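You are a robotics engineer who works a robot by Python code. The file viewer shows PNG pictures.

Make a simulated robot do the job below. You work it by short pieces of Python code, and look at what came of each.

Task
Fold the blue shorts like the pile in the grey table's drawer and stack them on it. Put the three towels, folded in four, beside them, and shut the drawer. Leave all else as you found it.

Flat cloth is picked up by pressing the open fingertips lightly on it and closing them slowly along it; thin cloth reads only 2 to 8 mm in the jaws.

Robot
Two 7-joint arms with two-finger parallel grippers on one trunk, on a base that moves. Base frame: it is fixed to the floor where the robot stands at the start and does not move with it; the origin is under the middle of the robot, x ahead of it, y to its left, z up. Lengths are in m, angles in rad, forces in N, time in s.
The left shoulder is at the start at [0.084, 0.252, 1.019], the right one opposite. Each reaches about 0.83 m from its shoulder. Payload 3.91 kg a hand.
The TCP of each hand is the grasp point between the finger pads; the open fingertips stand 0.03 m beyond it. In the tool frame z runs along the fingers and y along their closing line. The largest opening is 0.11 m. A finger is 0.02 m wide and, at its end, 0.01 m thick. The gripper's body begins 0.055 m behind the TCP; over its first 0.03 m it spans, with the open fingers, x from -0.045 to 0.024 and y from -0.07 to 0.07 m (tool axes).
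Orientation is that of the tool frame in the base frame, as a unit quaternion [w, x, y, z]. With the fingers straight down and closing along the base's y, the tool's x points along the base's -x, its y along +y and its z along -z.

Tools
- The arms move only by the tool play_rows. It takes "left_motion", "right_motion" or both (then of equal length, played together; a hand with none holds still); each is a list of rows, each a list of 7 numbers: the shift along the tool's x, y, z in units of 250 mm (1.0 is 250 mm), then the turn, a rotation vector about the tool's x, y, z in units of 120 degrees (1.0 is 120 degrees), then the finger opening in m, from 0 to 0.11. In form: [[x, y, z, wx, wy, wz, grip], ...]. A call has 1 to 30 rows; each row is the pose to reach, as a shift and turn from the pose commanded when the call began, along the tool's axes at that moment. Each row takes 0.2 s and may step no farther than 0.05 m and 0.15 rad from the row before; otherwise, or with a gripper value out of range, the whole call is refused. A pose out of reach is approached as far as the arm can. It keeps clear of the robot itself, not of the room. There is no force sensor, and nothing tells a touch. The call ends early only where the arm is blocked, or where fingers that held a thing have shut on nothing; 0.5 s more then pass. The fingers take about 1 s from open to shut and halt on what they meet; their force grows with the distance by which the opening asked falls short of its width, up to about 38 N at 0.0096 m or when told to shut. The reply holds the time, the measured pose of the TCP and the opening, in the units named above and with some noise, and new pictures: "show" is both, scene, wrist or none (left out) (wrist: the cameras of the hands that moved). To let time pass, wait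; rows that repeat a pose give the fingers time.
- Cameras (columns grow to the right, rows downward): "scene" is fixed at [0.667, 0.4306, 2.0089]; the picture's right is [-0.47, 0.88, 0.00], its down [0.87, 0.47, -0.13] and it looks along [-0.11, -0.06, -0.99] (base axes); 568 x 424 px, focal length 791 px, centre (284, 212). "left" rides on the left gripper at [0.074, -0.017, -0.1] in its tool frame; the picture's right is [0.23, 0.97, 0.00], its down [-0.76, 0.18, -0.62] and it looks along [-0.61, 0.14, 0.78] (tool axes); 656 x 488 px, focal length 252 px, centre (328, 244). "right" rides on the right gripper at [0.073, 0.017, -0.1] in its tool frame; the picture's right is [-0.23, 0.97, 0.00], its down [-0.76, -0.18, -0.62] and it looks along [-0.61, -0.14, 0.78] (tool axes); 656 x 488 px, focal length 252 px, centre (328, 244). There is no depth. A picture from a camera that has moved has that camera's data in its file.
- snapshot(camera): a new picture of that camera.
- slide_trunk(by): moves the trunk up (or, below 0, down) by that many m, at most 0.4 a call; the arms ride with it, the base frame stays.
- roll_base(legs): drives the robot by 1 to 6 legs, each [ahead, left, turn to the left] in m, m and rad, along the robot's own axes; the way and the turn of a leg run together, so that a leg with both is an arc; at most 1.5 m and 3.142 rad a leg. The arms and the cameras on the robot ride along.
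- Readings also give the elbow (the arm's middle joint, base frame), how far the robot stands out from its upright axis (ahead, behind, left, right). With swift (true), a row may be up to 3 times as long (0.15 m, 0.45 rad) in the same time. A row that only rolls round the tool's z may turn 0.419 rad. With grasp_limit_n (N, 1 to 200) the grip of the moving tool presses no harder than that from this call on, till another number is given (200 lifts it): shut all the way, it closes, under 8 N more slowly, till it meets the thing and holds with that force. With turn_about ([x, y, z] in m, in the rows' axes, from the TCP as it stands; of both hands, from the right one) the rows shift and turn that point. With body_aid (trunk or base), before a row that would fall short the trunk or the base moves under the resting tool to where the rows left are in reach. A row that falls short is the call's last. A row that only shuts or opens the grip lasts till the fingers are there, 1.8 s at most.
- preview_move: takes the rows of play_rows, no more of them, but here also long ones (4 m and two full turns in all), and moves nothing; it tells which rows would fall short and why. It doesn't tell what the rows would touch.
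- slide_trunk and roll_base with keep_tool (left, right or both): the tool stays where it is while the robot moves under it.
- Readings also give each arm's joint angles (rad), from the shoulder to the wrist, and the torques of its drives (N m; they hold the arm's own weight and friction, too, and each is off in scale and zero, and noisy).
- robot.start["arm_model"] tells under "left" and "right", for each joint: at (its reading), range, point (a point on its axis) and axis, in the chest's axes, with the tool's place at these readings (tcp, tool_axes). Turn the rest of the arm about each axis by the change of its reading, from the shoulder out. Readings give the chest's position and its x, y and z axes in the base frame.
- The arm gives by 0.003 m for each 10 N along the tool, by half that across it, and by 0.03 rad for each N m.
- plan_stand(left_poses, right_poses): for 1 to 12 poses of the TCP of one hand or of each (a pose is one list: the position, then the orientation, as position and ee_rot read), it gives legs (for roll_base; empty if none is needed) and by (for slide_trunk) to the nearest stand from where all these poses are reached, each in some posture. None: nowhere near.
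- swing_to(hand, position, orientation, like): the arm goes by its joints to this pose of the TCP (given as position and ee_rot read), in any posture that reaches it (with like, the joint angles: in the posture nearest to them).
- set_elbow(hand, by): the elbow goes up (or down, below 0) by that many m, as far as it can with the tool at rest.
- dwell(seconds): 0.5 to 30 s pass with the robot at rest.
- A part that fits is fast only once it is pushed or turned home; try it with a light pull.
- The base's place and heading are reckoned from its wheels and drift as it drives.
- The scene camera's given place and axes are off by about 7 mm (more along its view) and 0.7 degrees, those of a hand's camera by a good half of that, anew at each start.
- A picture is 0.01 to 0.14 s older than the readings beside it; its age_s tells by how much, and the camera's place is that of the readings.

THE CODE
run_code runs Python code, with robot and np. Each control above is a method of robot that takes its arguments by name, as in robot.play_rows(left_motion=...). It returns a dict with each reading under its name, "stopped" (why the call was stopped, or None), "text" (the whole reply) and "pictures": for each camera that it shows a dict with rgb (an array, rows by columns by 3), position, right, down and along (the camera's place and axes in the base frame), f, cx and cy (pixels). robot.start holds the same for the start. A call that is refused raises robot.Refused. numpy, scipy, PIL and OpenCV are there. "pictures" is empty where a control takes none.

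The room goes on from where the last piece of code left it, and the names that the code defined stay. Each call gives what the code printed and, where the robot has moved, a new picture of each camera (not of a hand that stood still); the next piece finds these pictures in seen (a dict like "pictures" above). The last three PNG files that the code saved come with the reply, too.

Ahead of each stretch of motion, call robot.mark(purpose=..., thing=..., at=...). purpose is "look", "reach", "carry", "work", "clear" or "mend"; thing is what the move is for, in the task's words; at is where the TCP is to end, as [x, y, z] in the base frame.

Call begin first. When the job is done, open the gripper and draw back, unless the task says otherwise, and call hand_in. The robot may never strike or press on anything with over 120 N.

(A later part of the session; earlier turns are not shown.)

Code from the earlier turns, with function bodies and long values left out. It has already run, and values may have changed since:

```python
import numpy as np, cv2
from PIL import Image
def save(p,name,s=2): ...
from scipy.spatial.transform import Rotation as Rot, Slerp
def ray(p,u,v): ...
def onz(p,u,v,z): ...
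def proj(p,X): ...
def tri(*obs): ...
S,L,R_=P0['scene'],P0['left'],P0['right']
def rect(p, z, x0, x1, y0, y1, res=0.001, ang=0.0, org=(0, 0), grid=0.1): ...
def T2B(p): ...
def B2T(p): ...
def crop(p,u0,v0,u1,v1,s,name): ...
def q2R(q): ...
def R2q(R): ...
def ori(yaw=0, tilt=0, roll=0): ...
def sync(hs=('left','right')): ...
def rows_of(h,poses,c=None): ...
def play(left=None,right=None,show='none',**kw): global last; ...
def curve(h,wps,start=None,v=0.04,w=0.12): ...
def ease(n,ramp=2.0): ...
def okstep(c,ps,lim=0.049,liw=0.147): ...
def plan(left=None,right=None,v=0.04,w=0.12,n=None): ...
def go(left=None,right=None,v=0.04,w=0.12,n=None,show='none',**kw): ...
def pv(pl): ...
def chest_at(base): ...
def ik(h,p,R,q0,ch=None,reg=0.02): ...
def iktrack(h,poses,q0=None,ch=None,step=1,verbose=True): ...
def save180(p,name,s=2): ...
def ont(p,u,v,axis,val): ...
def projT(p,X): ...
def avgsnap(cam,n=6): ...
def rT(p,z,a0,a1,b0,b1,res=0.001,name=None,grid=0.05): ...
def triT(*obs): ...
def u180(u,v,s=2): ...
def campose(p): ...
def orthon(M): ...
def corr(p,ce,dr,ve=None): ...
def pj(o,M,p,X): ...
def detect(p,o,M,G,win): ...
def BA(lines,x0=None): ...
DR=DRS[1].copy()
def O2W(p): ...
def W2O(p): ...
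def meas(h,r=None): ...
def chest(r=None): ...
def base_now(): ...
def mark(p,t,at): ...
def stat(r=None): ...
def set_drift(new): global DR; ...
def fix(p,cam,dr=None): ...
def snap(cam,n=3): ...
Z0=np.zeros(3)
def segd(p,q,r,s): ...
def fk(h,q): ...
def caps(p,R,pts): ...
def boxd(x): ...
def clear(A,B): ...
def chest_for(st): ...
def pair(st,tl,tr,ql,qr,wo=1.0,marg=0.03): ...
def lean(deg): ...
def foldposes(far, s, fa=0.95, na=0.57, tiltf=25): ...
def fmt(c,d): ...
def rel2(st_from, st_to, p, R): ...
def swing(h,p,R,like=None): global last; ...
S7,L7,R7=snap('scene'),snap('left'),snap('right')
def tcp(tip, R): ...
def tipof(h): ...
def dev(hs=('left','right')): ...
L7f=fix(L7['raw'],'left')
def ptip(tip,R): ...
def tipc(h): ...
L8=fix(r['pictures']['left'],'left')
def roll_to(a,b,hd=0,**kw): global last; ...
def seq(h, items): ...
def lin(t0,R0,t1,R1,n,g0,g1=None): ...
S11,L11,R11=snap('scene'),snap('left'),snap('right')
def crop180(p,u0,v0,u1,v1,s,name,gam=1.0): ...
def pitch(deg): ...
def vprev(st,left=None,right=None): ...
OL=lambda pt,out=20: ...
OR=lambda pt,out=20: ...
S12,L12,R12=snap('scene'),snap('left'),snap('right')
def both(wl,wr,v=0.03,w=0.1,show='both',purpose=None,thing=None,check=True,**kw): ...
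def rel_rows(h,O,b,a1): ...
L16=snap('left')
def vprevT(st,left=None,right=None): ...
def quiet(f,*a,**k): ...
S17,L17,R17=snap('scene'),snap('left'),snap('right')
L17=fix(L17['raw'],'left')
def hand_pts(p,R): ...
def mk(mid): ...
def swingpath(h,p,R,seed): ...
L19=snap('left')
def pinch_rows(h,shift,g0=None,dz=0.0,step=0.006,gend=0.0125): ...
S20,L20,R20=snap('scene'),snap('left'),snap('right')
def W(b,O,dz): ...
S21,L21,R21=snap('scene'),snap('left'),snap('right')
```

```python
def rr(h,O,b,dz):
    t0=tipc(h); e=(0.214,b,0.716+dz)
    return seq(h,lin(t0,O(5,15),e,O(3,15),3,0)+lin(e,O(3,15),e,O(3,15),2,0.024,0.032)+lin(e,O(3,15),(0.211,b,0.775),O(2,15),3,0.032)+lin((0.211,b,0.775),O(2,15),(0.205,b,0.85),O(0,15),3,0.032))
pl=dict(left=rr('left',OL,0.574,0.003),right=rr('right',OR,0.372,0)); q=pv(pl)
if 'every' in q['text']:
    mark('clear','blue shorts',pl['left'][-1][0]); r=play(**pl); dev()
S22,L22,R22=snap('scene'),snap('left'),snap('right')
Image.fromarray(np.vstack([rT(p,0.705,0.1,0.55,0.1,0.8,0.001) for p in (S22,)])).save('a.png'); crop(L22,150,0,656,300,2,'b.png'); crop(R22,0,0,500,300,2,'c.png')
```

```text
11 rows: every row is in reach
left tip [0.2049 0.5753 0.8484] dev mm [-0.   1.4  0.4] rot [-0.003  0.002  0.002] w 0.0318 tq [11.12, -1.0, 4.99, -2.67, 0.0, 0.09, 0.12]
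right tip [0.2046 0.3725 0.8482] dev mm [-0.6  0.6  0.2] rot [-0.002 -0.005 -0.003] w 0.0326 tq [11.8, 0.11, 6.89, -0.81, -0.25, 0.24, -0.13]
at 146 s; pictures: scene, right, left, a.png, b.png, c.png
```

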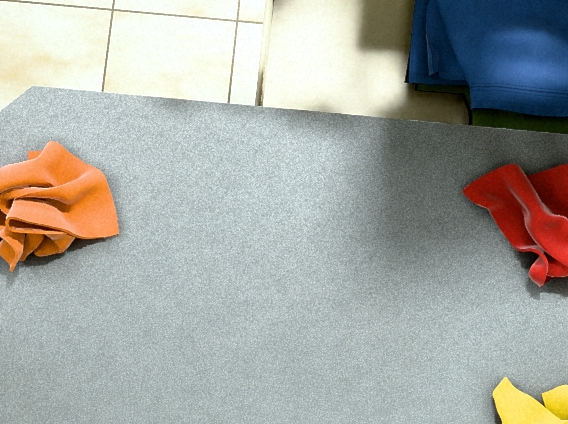

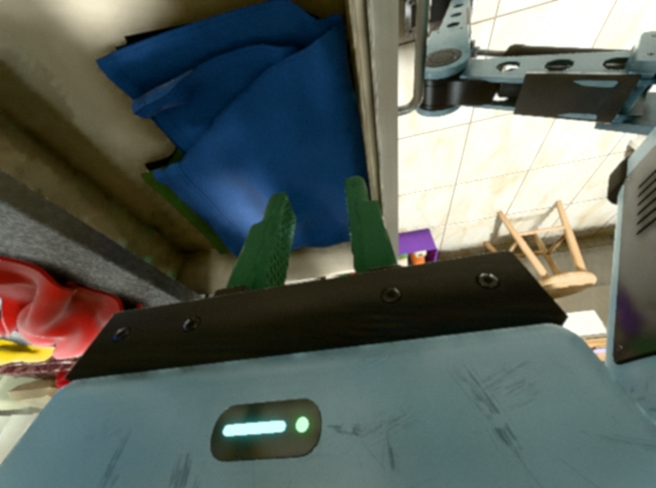

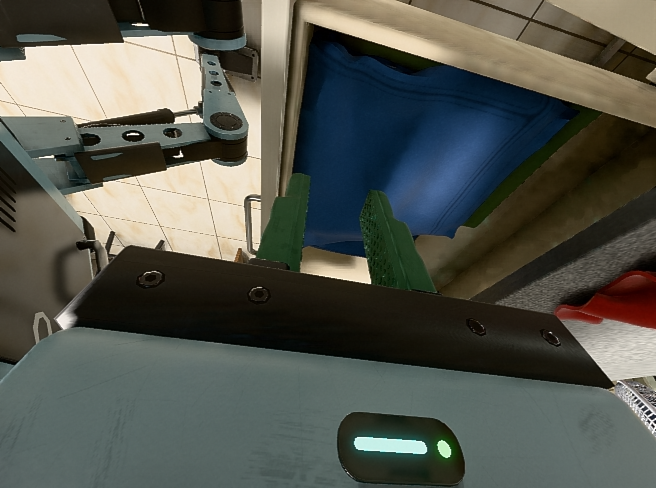

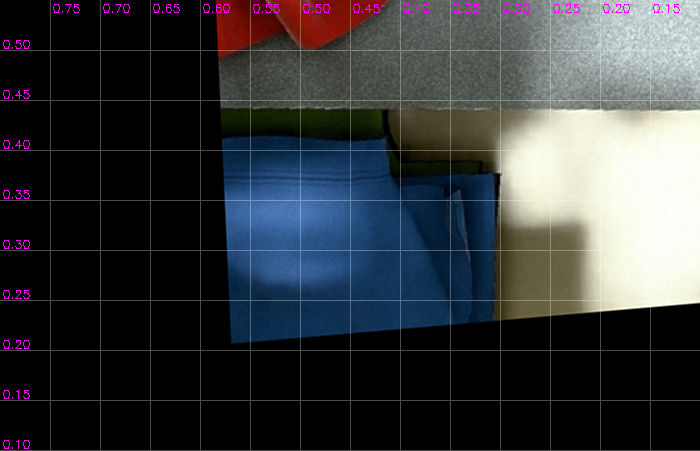

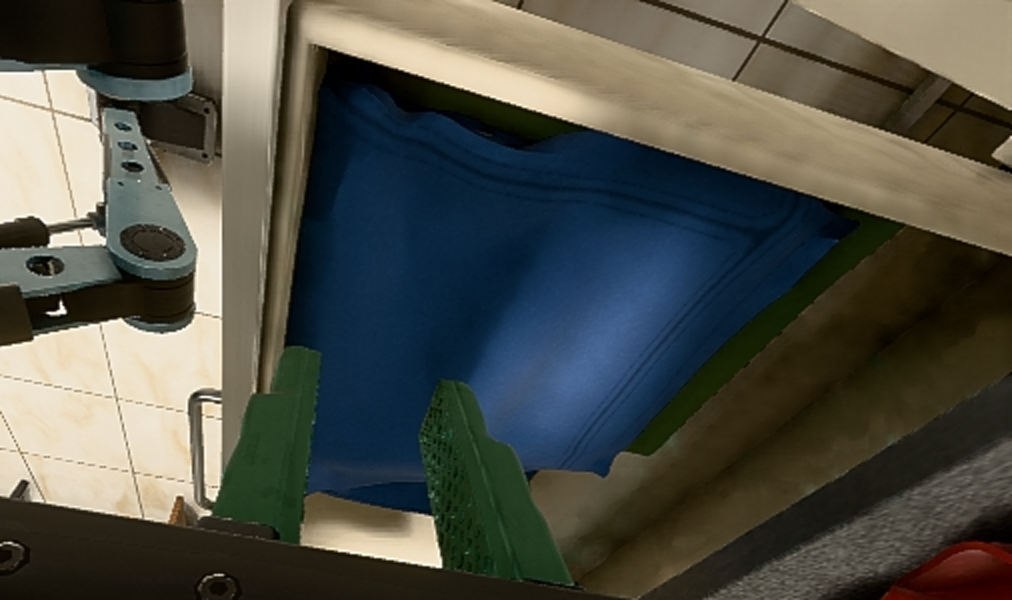

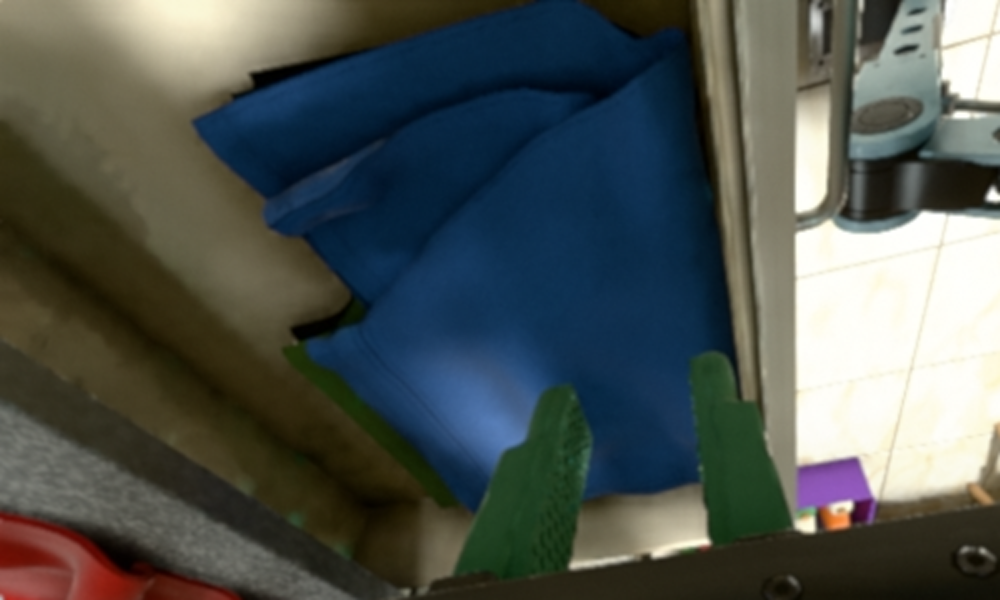

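```python
def tile(ims,name,cols=2):
    h=max(i.shape[0] for i in ims); w=max(i.shape[1] for i in ims); ims=[np.pad(i,((0,h-i.shape[0]),(0,w-i.shape[1]),(0,0))) for i in ims]
    while len(ims)%cols: ims.append(np.zeros_like(ims[0]))
    Image.fromarray(np.vstack([np.hstack(ims[i:i+cols]) for i in range(0,len(ims),cols)])).save(name)
def gam(im,g=0.7): return (np.clip(im/255.,0,1)**g*255).astype(np.uint8)
tile([gam(rT(p,0.81,0.48,0.78,0.36,0.70,0.00055)) for p in (R7,L20,R20,L12,fix(L,'left',Z0),S22)],'a.png')
tile([gam(rT(p,0.81,0.79,1.07,0.42,0.76,0.00055)) for p in (L7f,L8,L20,R20,L12,L16)],'b.png')
tile([gam(rT(p,0.81,0.52,0.82,-0.40,-0.08,0.00055)) for p in (S22,R17,R11,R12)],'c.png')
```

```text
at 146 s; pictures: a.png, b.png, c.png
```

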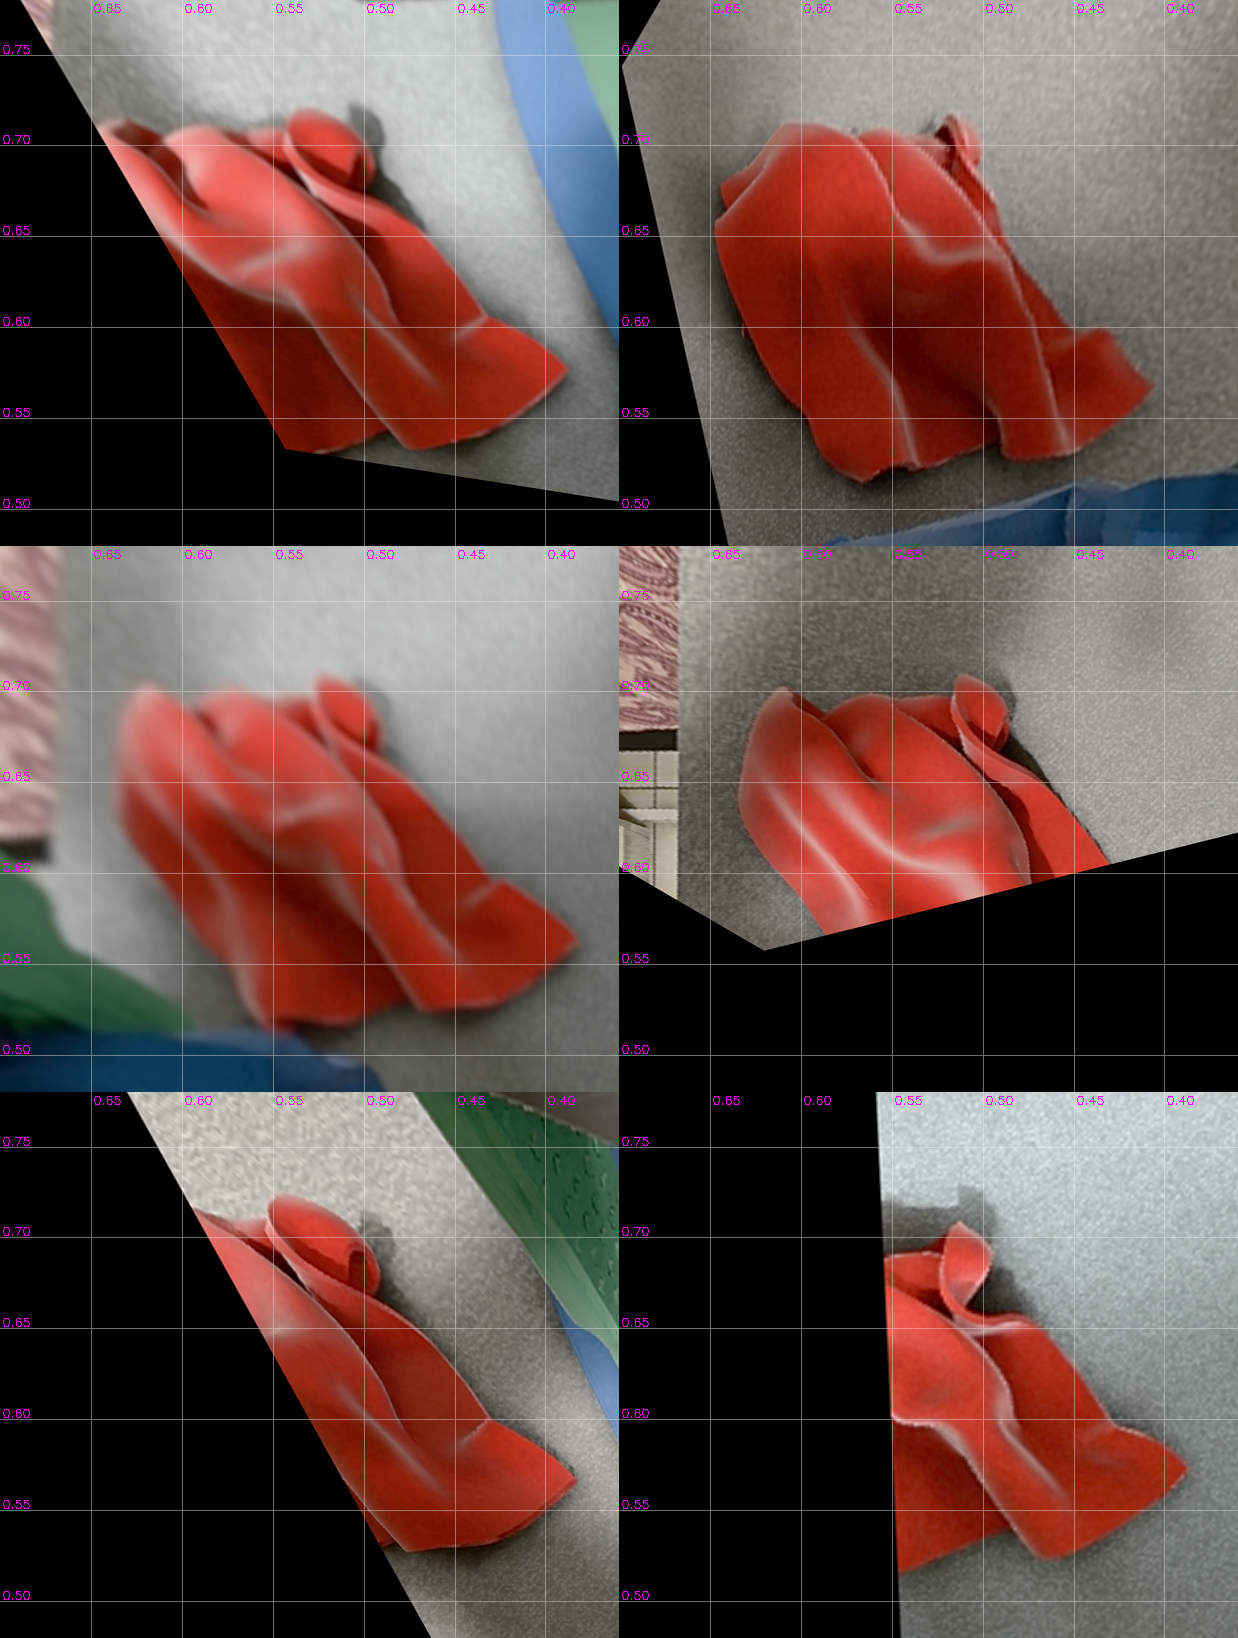

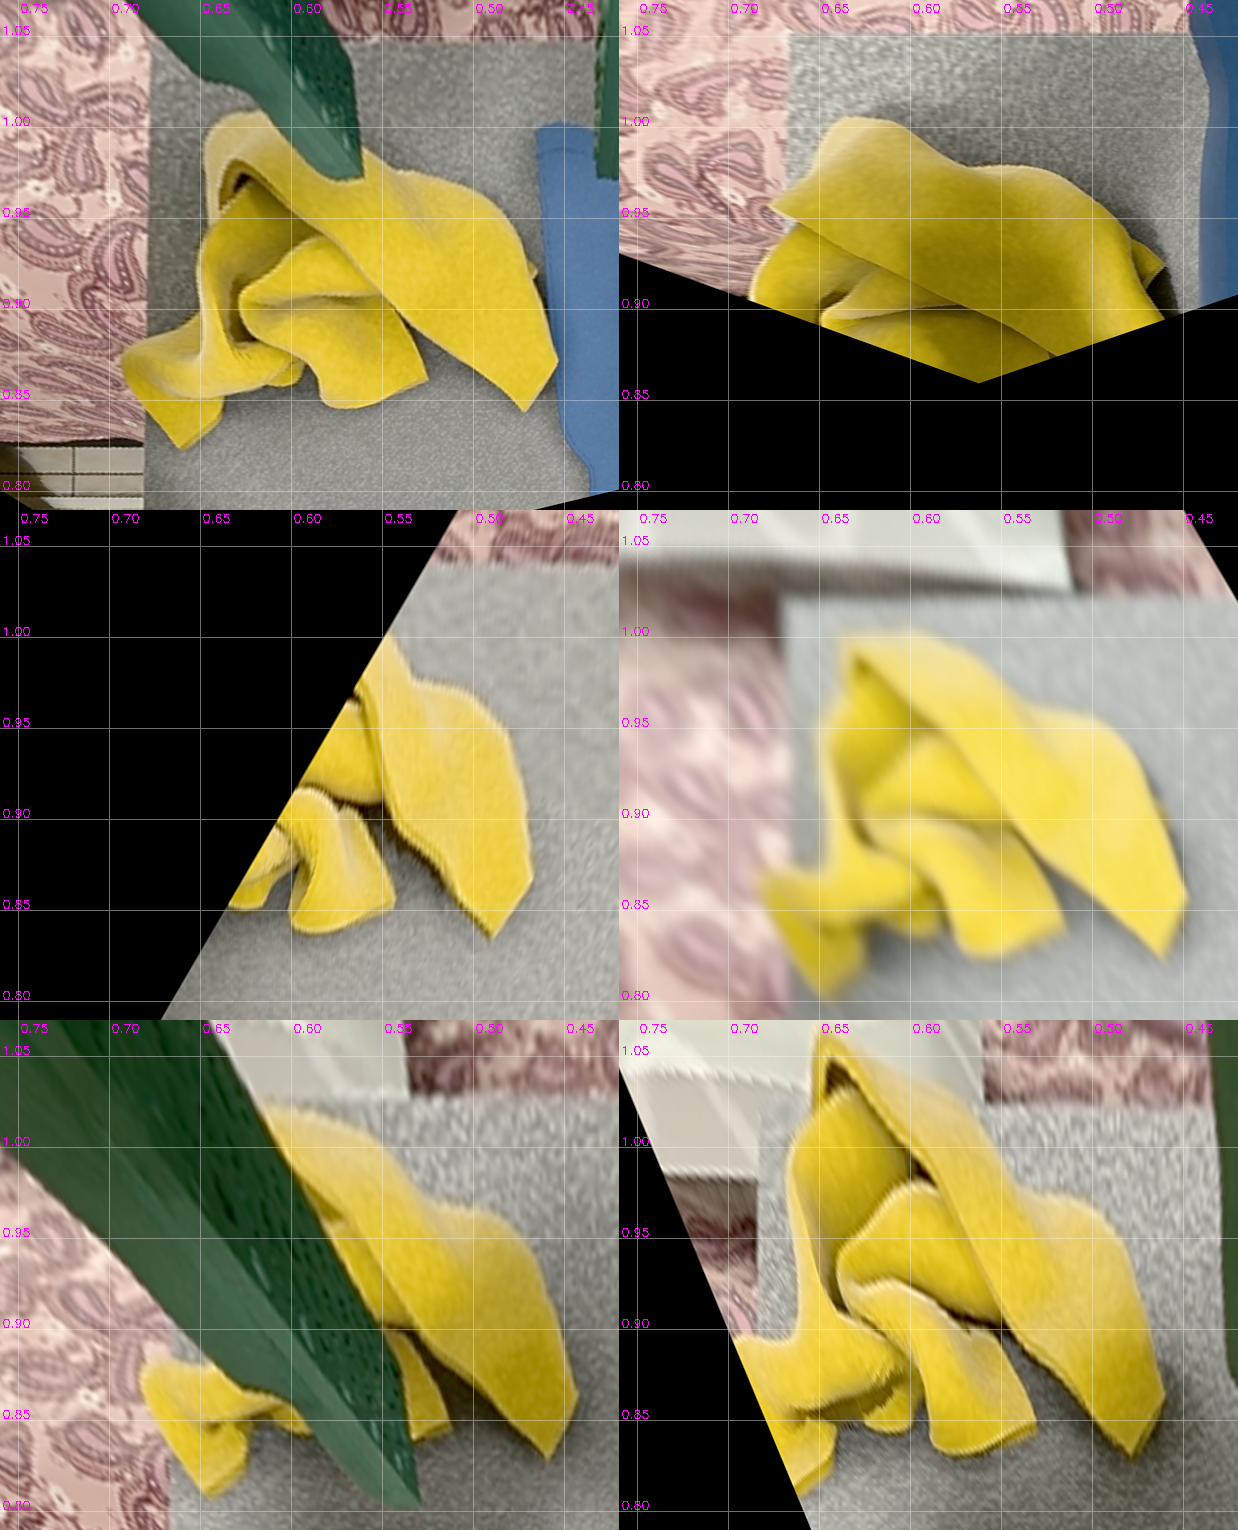

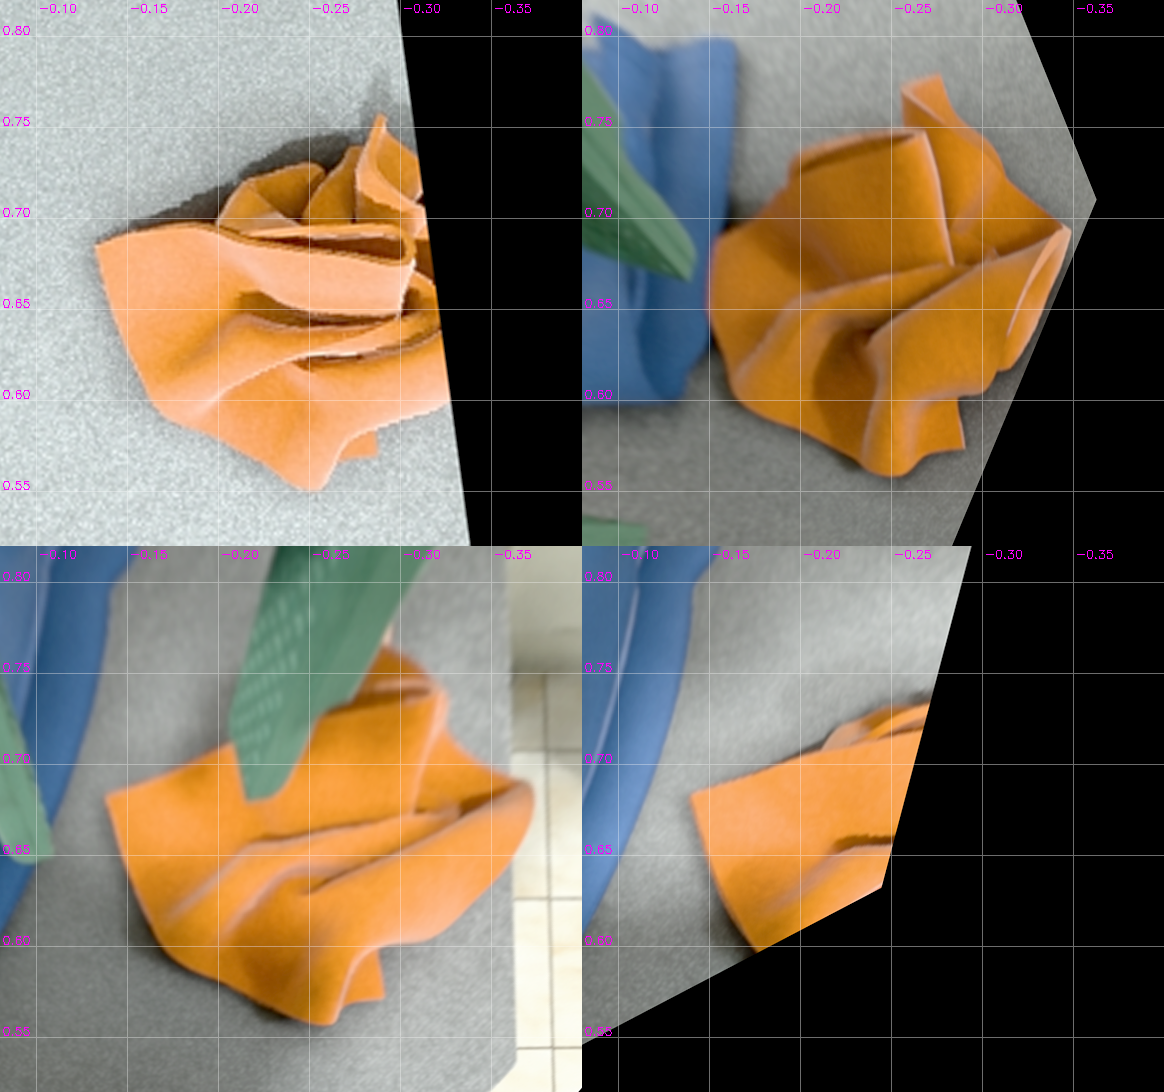

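```python
def rectV(p,bplane,base_a,x0=-0.3,x1=0.4,z0=0.2,z1=1.1,res=0.0015):
    xs=np.arange(x0,x1,res); zs=np.arange(z1,z0,-res); Xg,Zg=np.meshgrid(xs,zs)
    X=T2B(np.stack([Xg+base_a,np.full_like(Xg,bplane),Zg],-1)); uv=proj(p,X).astype(np.float32); uv[((X-p['position'])@p['along'])<=0.01]=-10
    im=gam(cv2.remap(p['rgb'],uv[...,0],uv[...,1],cv2.INTER_CUBIC),0.7).copy()
    for g in np.arange(-0.3,0.41,0.1): c=int((g-x0)/res); cv2.line(im,(c,0),(c,im.shape[0]),(255,0,255),1); cv2.putText(im,'%.1f'%g,(c+2,12),0,0.4,(255,0,0),1)
    for g in np.arange(0.2,1.11,0.1): c=int((z1-g)/res); cv2.line(im,(0,c),(im.shape[1],c),(255,0,255),1); cv2.putText(im,'%.1f'%g,(2,c-2),0,0.4,(255,0,0),1)
    return im
b0=base_now()
tile([rectV(L22,b0[1]+0.115,b0[0]),rectV(L22,b0[1]-0.115,b0[0]),rectV(R22,b0[1]+0.115,b0[0]),rectV(R17,-0.038-0.115,-0.0516),rectV(L20,b0[1]+0.115,b0[0]),rectV(R20,b0[1]+0.115,b0[0])],'a.png',3)
print(triT((L22,228,122),(L20,147,57)))
```

```text
(array([0.005 , 0.3684, 0.452 ]), [0.0023, 0.0023])
at 146 s; pictures: a.png
```

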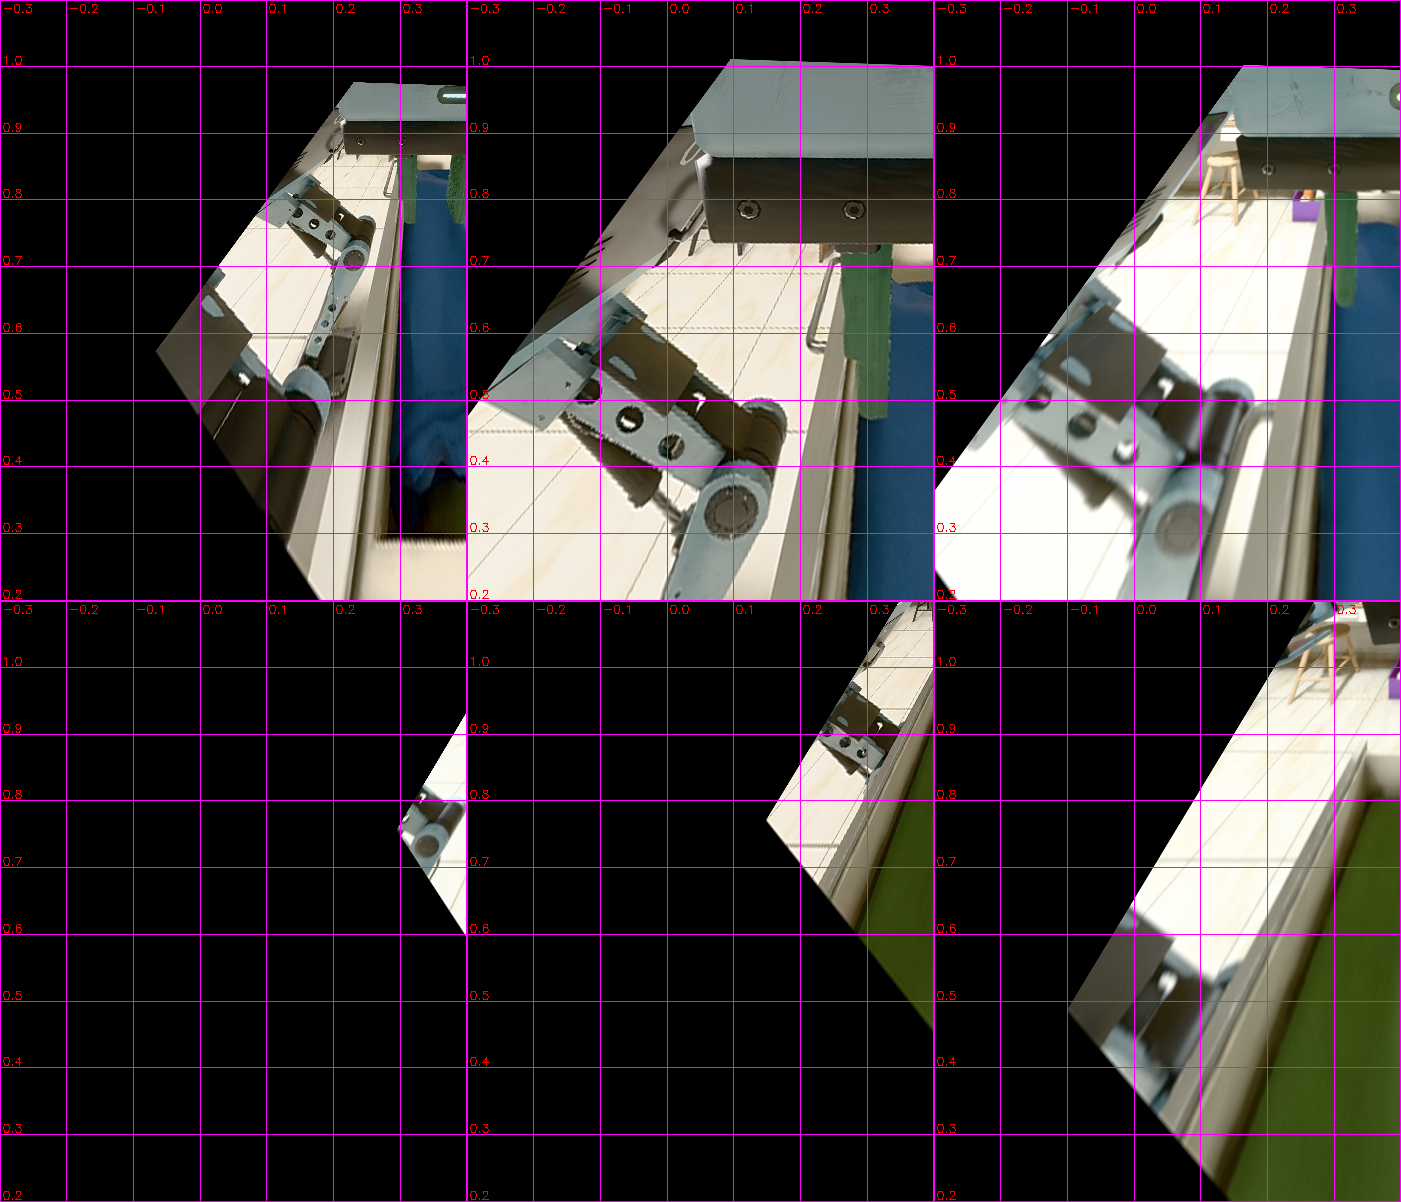

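```python
mark('reach','red towel',(0.385,0.41,0.877))
r=roll_to(0.04,0.26,0)
S23,L23,R23=snap('scene'),snap('left'),snap('right')
tile([gam(rT(p,0.797,0.35,0.8,0.1,0.75,0.001)) for p in (S23,L23,R23)],'a.png')
Rz_=lambda d: Rot.from_euler('z',d,degrees=True)
PLr,PRr=Rz_(13)*OL(4,15),Rz_(36)*OR(4,15)
print(quiet(vprev,base_now(),[((0.53,0.55,0.9),PLr),((0.53,0.55,0.8),PLr)],[((0.565,0.415,0.9),PRr),((0.565,0.415,0.8),PRr)]))
```

```text
t 148.1 stopped: None
  left [0.382  0.4278 0.8791] cmd [0.382  0.4278 0.8791] z [-0.   -0.26 -0.97] w 0.0318 q [2.162, 1.011, -1.381, 2.496, 1.733, -1.421, -0.079] elb [0.33 0.78 1.02]
  right [0.3818 0.2099 0.8788] cmd [0.3818 0.2099 0.8788] z [ 0.    0.26 -0.97] w 0.0326 q [2.117, 0.548, -1.358, 2.367, 1.599, -1.484, 0.251] elb [ 0.43 -0.14  1.01]
  base [0.0436 0.2617] 0.4 chest [0.1112 0.2602 1.0319] out [0.44, 0.32, 0.58, 0.47]
OK
at 148 s; pictures: scene, right, left, a.png
```

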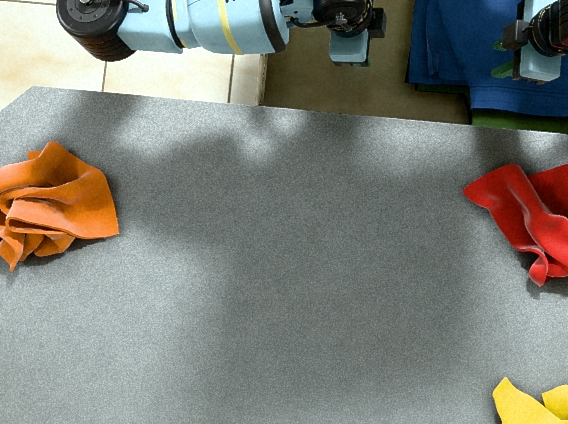

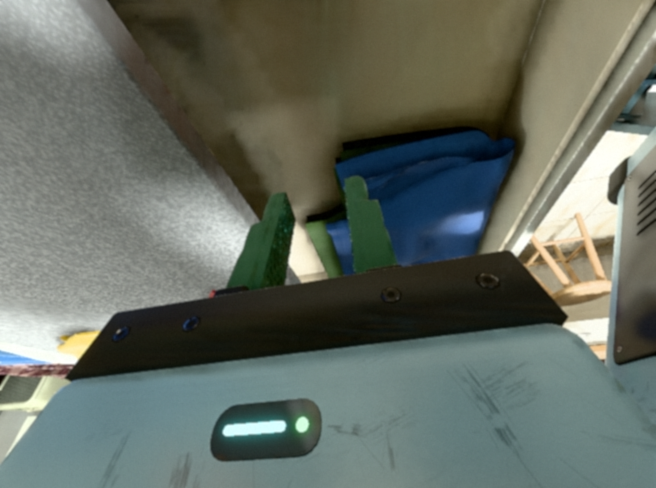

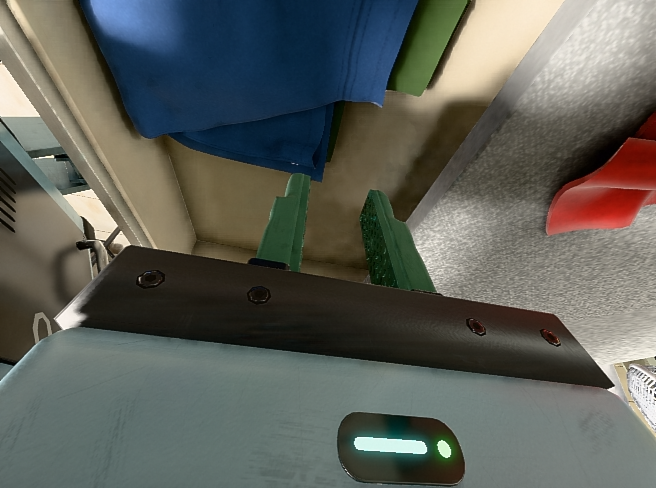

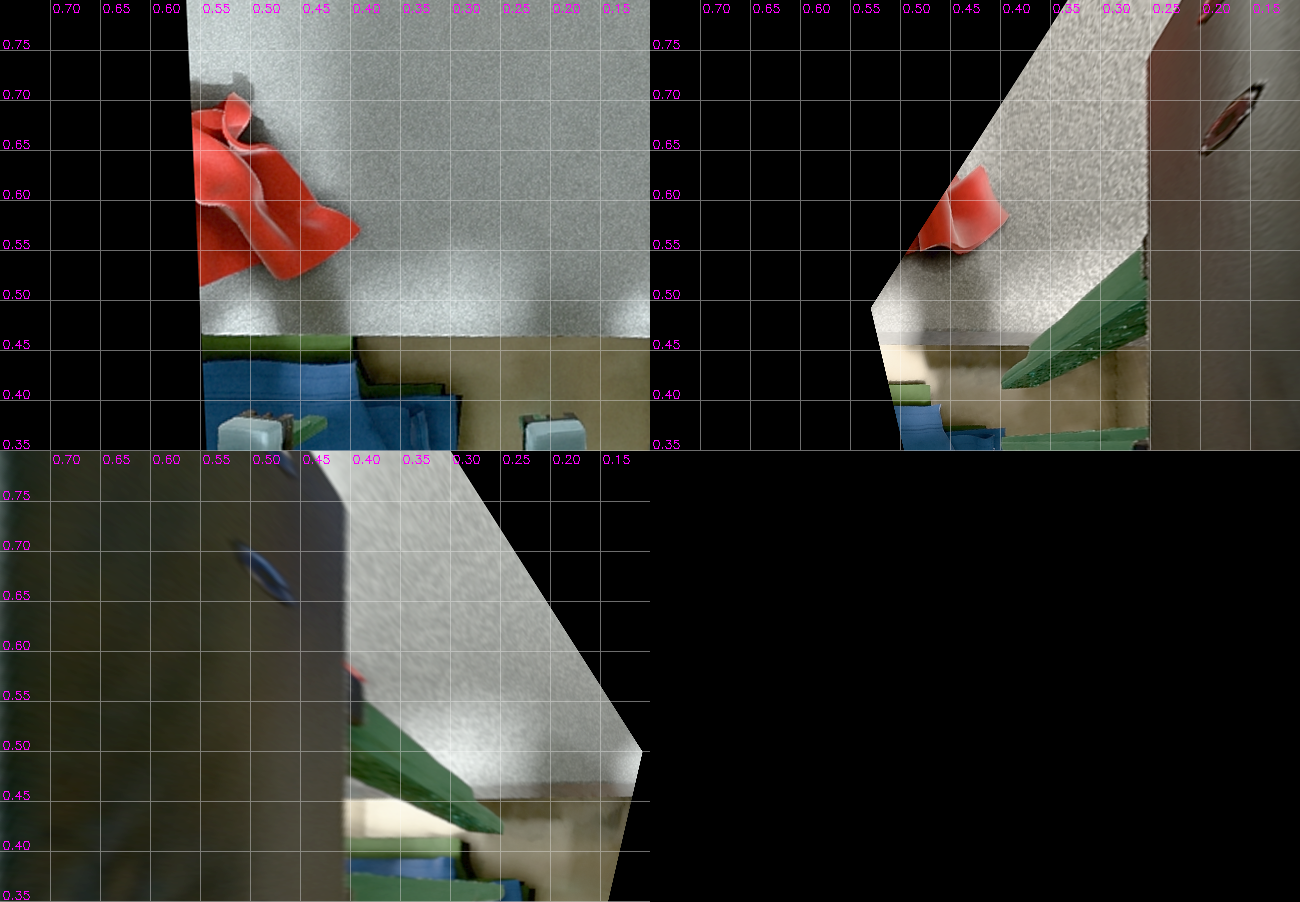

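```python
set_drift(DR-np.array([0.005,0.002,0]))
r=both([((0.46,0.52,0.895),Rz_(7)*OL(4,15),0.04),((0.525,0.55,0.885),PLr,0.04)],[((0.48,0.33,0.89),Rz_(20)*OR(4,15),0.04),((0.56,0.41,0.875),PRr,0.04)],v=0.04,purpose='reach',thing='red towel')
L24,R24=snap('left'),snap('right')
tile([gam(rT(p,0.802,0.47,0.67,0.35,0.63,0.0005,grid=0.02)) for p in (L24,R24)],'a.png'); save(L24,'b.png',1.7); save(R24,'c.png',1.7)
```

```text
9 rows: every row is in reach
at 150 s; pictures: scene, right, left, a.png, b.png, c.png
```

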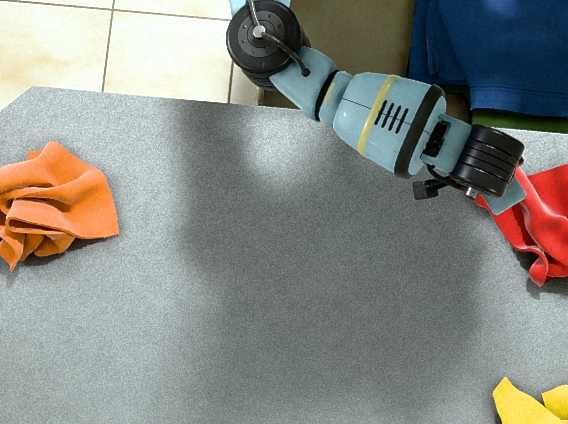

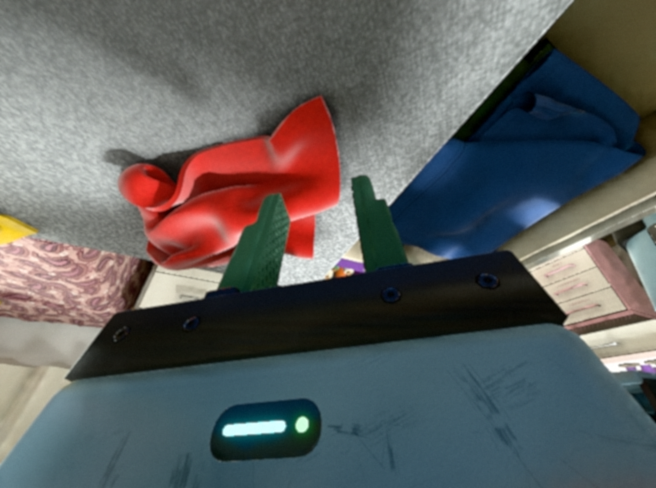

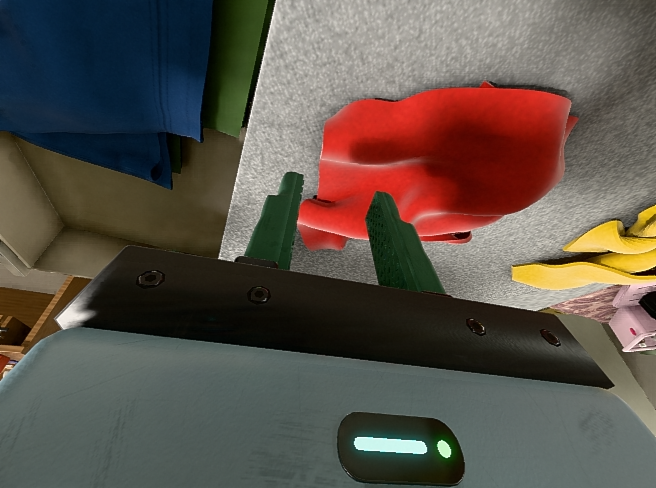

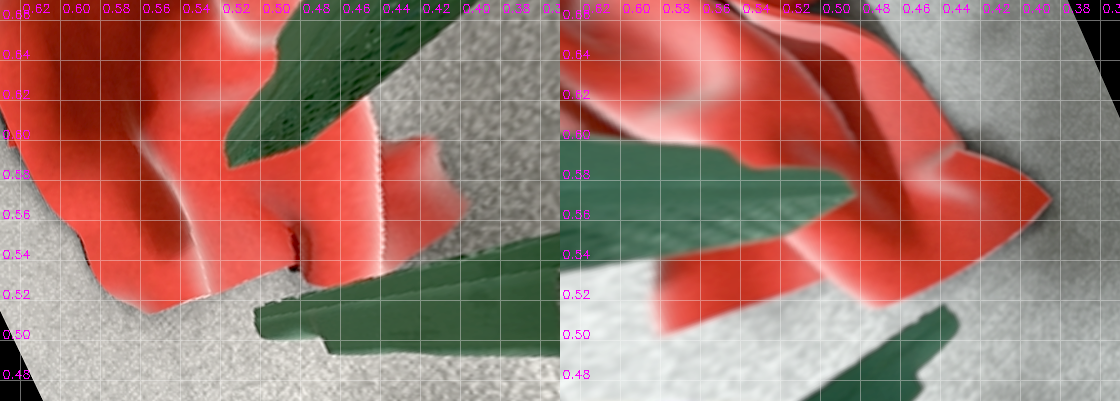

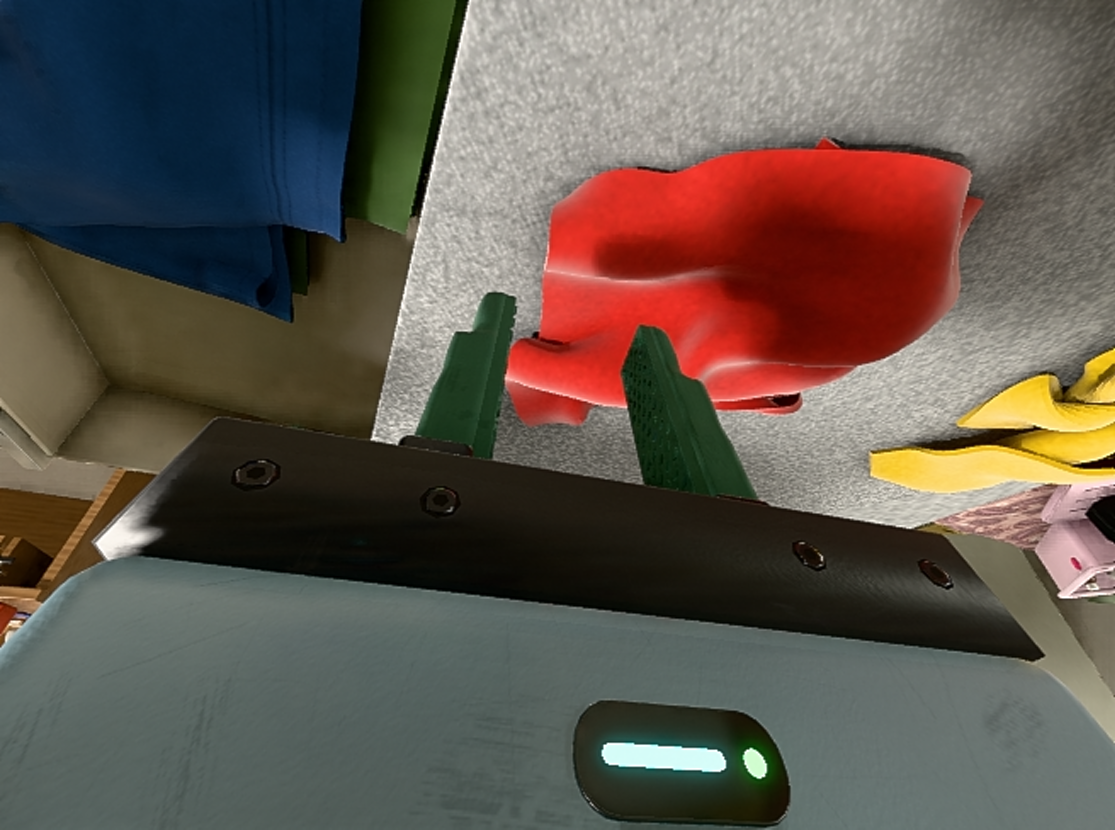

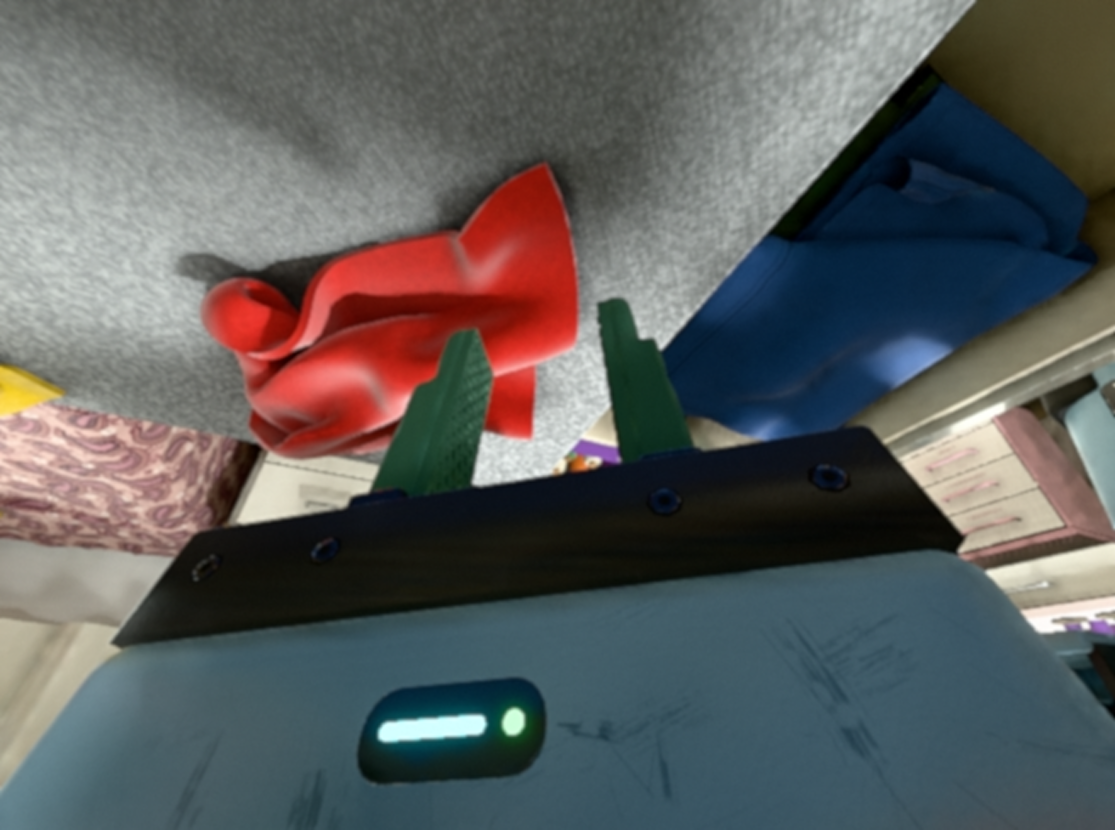

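```python
def cropw(p,X,half=45,s=6,g=0.7):
    u,v=projT(p,X).round().astype(int); im=np.pad(p['rgb'],((half,half),(half,half),(0,0)))[v:v+2*half,u:u+2*half]
    return cv2.resize(gam(im,g),None,fx=s,fy=s,interpolation=cv2.INTER_CUBIC)
X=np.array([0.535,0.565,0.805])
tile([cropw(L24,X,60,4.5),cropw(L20,X,30,9),cropw(R20,X,30,9),cropw(L17,X,30,9),cropw(L19,X,45,6),cropw(R24,X,30,9)],'a.png',3)
print(triT((L24,552/1.7,207/1.7),(R24,533/1.7,436/1.7)), triT((L24,552/1.7,207/1.7),(L20,412,76)))
```

```text
(array([0.5092, 0.56  , 0.8126]), [0.0017, 0.0017]) (array([0.5008, 0.5802, 0.8485]), [0.0029, 0.0029])
at 150 s; pictures: a.png
```

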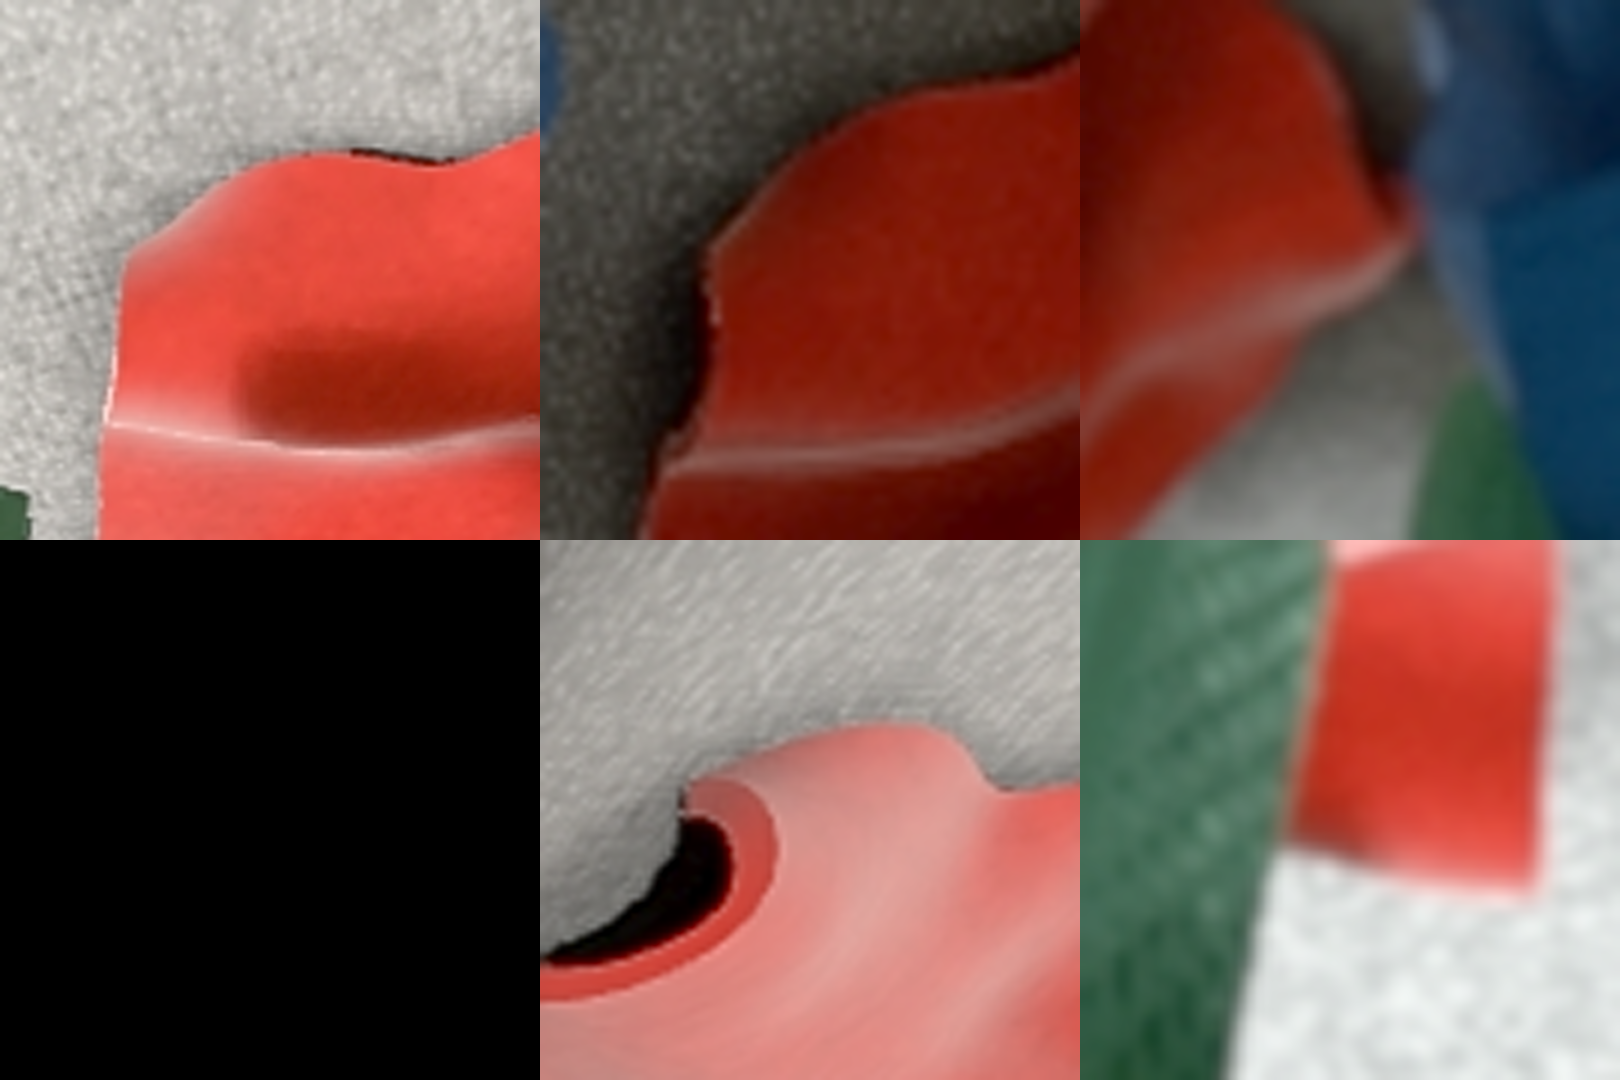

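```python
TZ={'left':0.8005,'right':0.7975}   # table height as each hand reads it
def edge_pinch(h,edge,yaw,out=15,pt=4,g=0.04,margin=0.006,thick=0.002,press=0.003,hover=0.045,O=None,via=None):
    # edge: (a,b) on the cloth's edge; yaw: direction of the inward normal. returns rows down to contact
    n=np.array([np.cos(np.radians(yaw)),np.sin(np.radians(yaw)),0]); R=O if O is not None else Rz_(yaw)*(OL if h=='left' else OR)(pt,out)
    c=np.r_[edge,TZ[h]+thick-press]+n*(g/2-margin); p=tcp(c,R)
    return p,R,n
def descend(targets,v=0.035,w=0.12,hover=0.045,via=None,extra=None):
    a={h:((via or {}).get(h,[]))+[(p+[0,0,hover],R,g),(p+[0,0,0.014],R,g)] for h,(p,R,g) in targets.items()}
    a.update(extra or {}); pl=plan(**a,v=v,w=w)
    for h in pl:
        if h in targets: p,R,g=targets[h]; pl[h]+=[(p+[0,0,z],R,g) for z in (0.007,0.002,0)]
        else: pl[h]+=[pl[h][-1]]*3
    return pl
p,R,n=edge_pinch('right',(0.557,0.403),37)
pl=descend({'right':(p,R,0.04)}); q=pv(pl)
if 'every' in q['text']:
    mark('reach','red towel',p); r=play(**pl); dev(['right'])
    r=play(right=pinch_rows('right',n*0.009),show='wrist'); dev(['right']); crop(r['pictures']['right'],200,80,460,300,4,'b.png')
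```

```text
7 rows: every row is in reach
right tip [0.5679 0.4119 0.8001] dev mm [-0.4  0.5  3.6] rot [-0.    -0.002 -0.001] w 0.0392 tq [15.22, -0.83, 5.02, 0.73, -0.21, -0.19, -0.1]
right tip [0.5747 0.4166 0.8002] dev mm [-0.8 -0.4  3.7] rot [ 0.003 -0.004 -0.002] w 0.0063 tq [15.34, -1.63, 5.49, 0.4, -0.4, 0.34, -0.1]
at 154 s; pictures: scene, right, b.png
```

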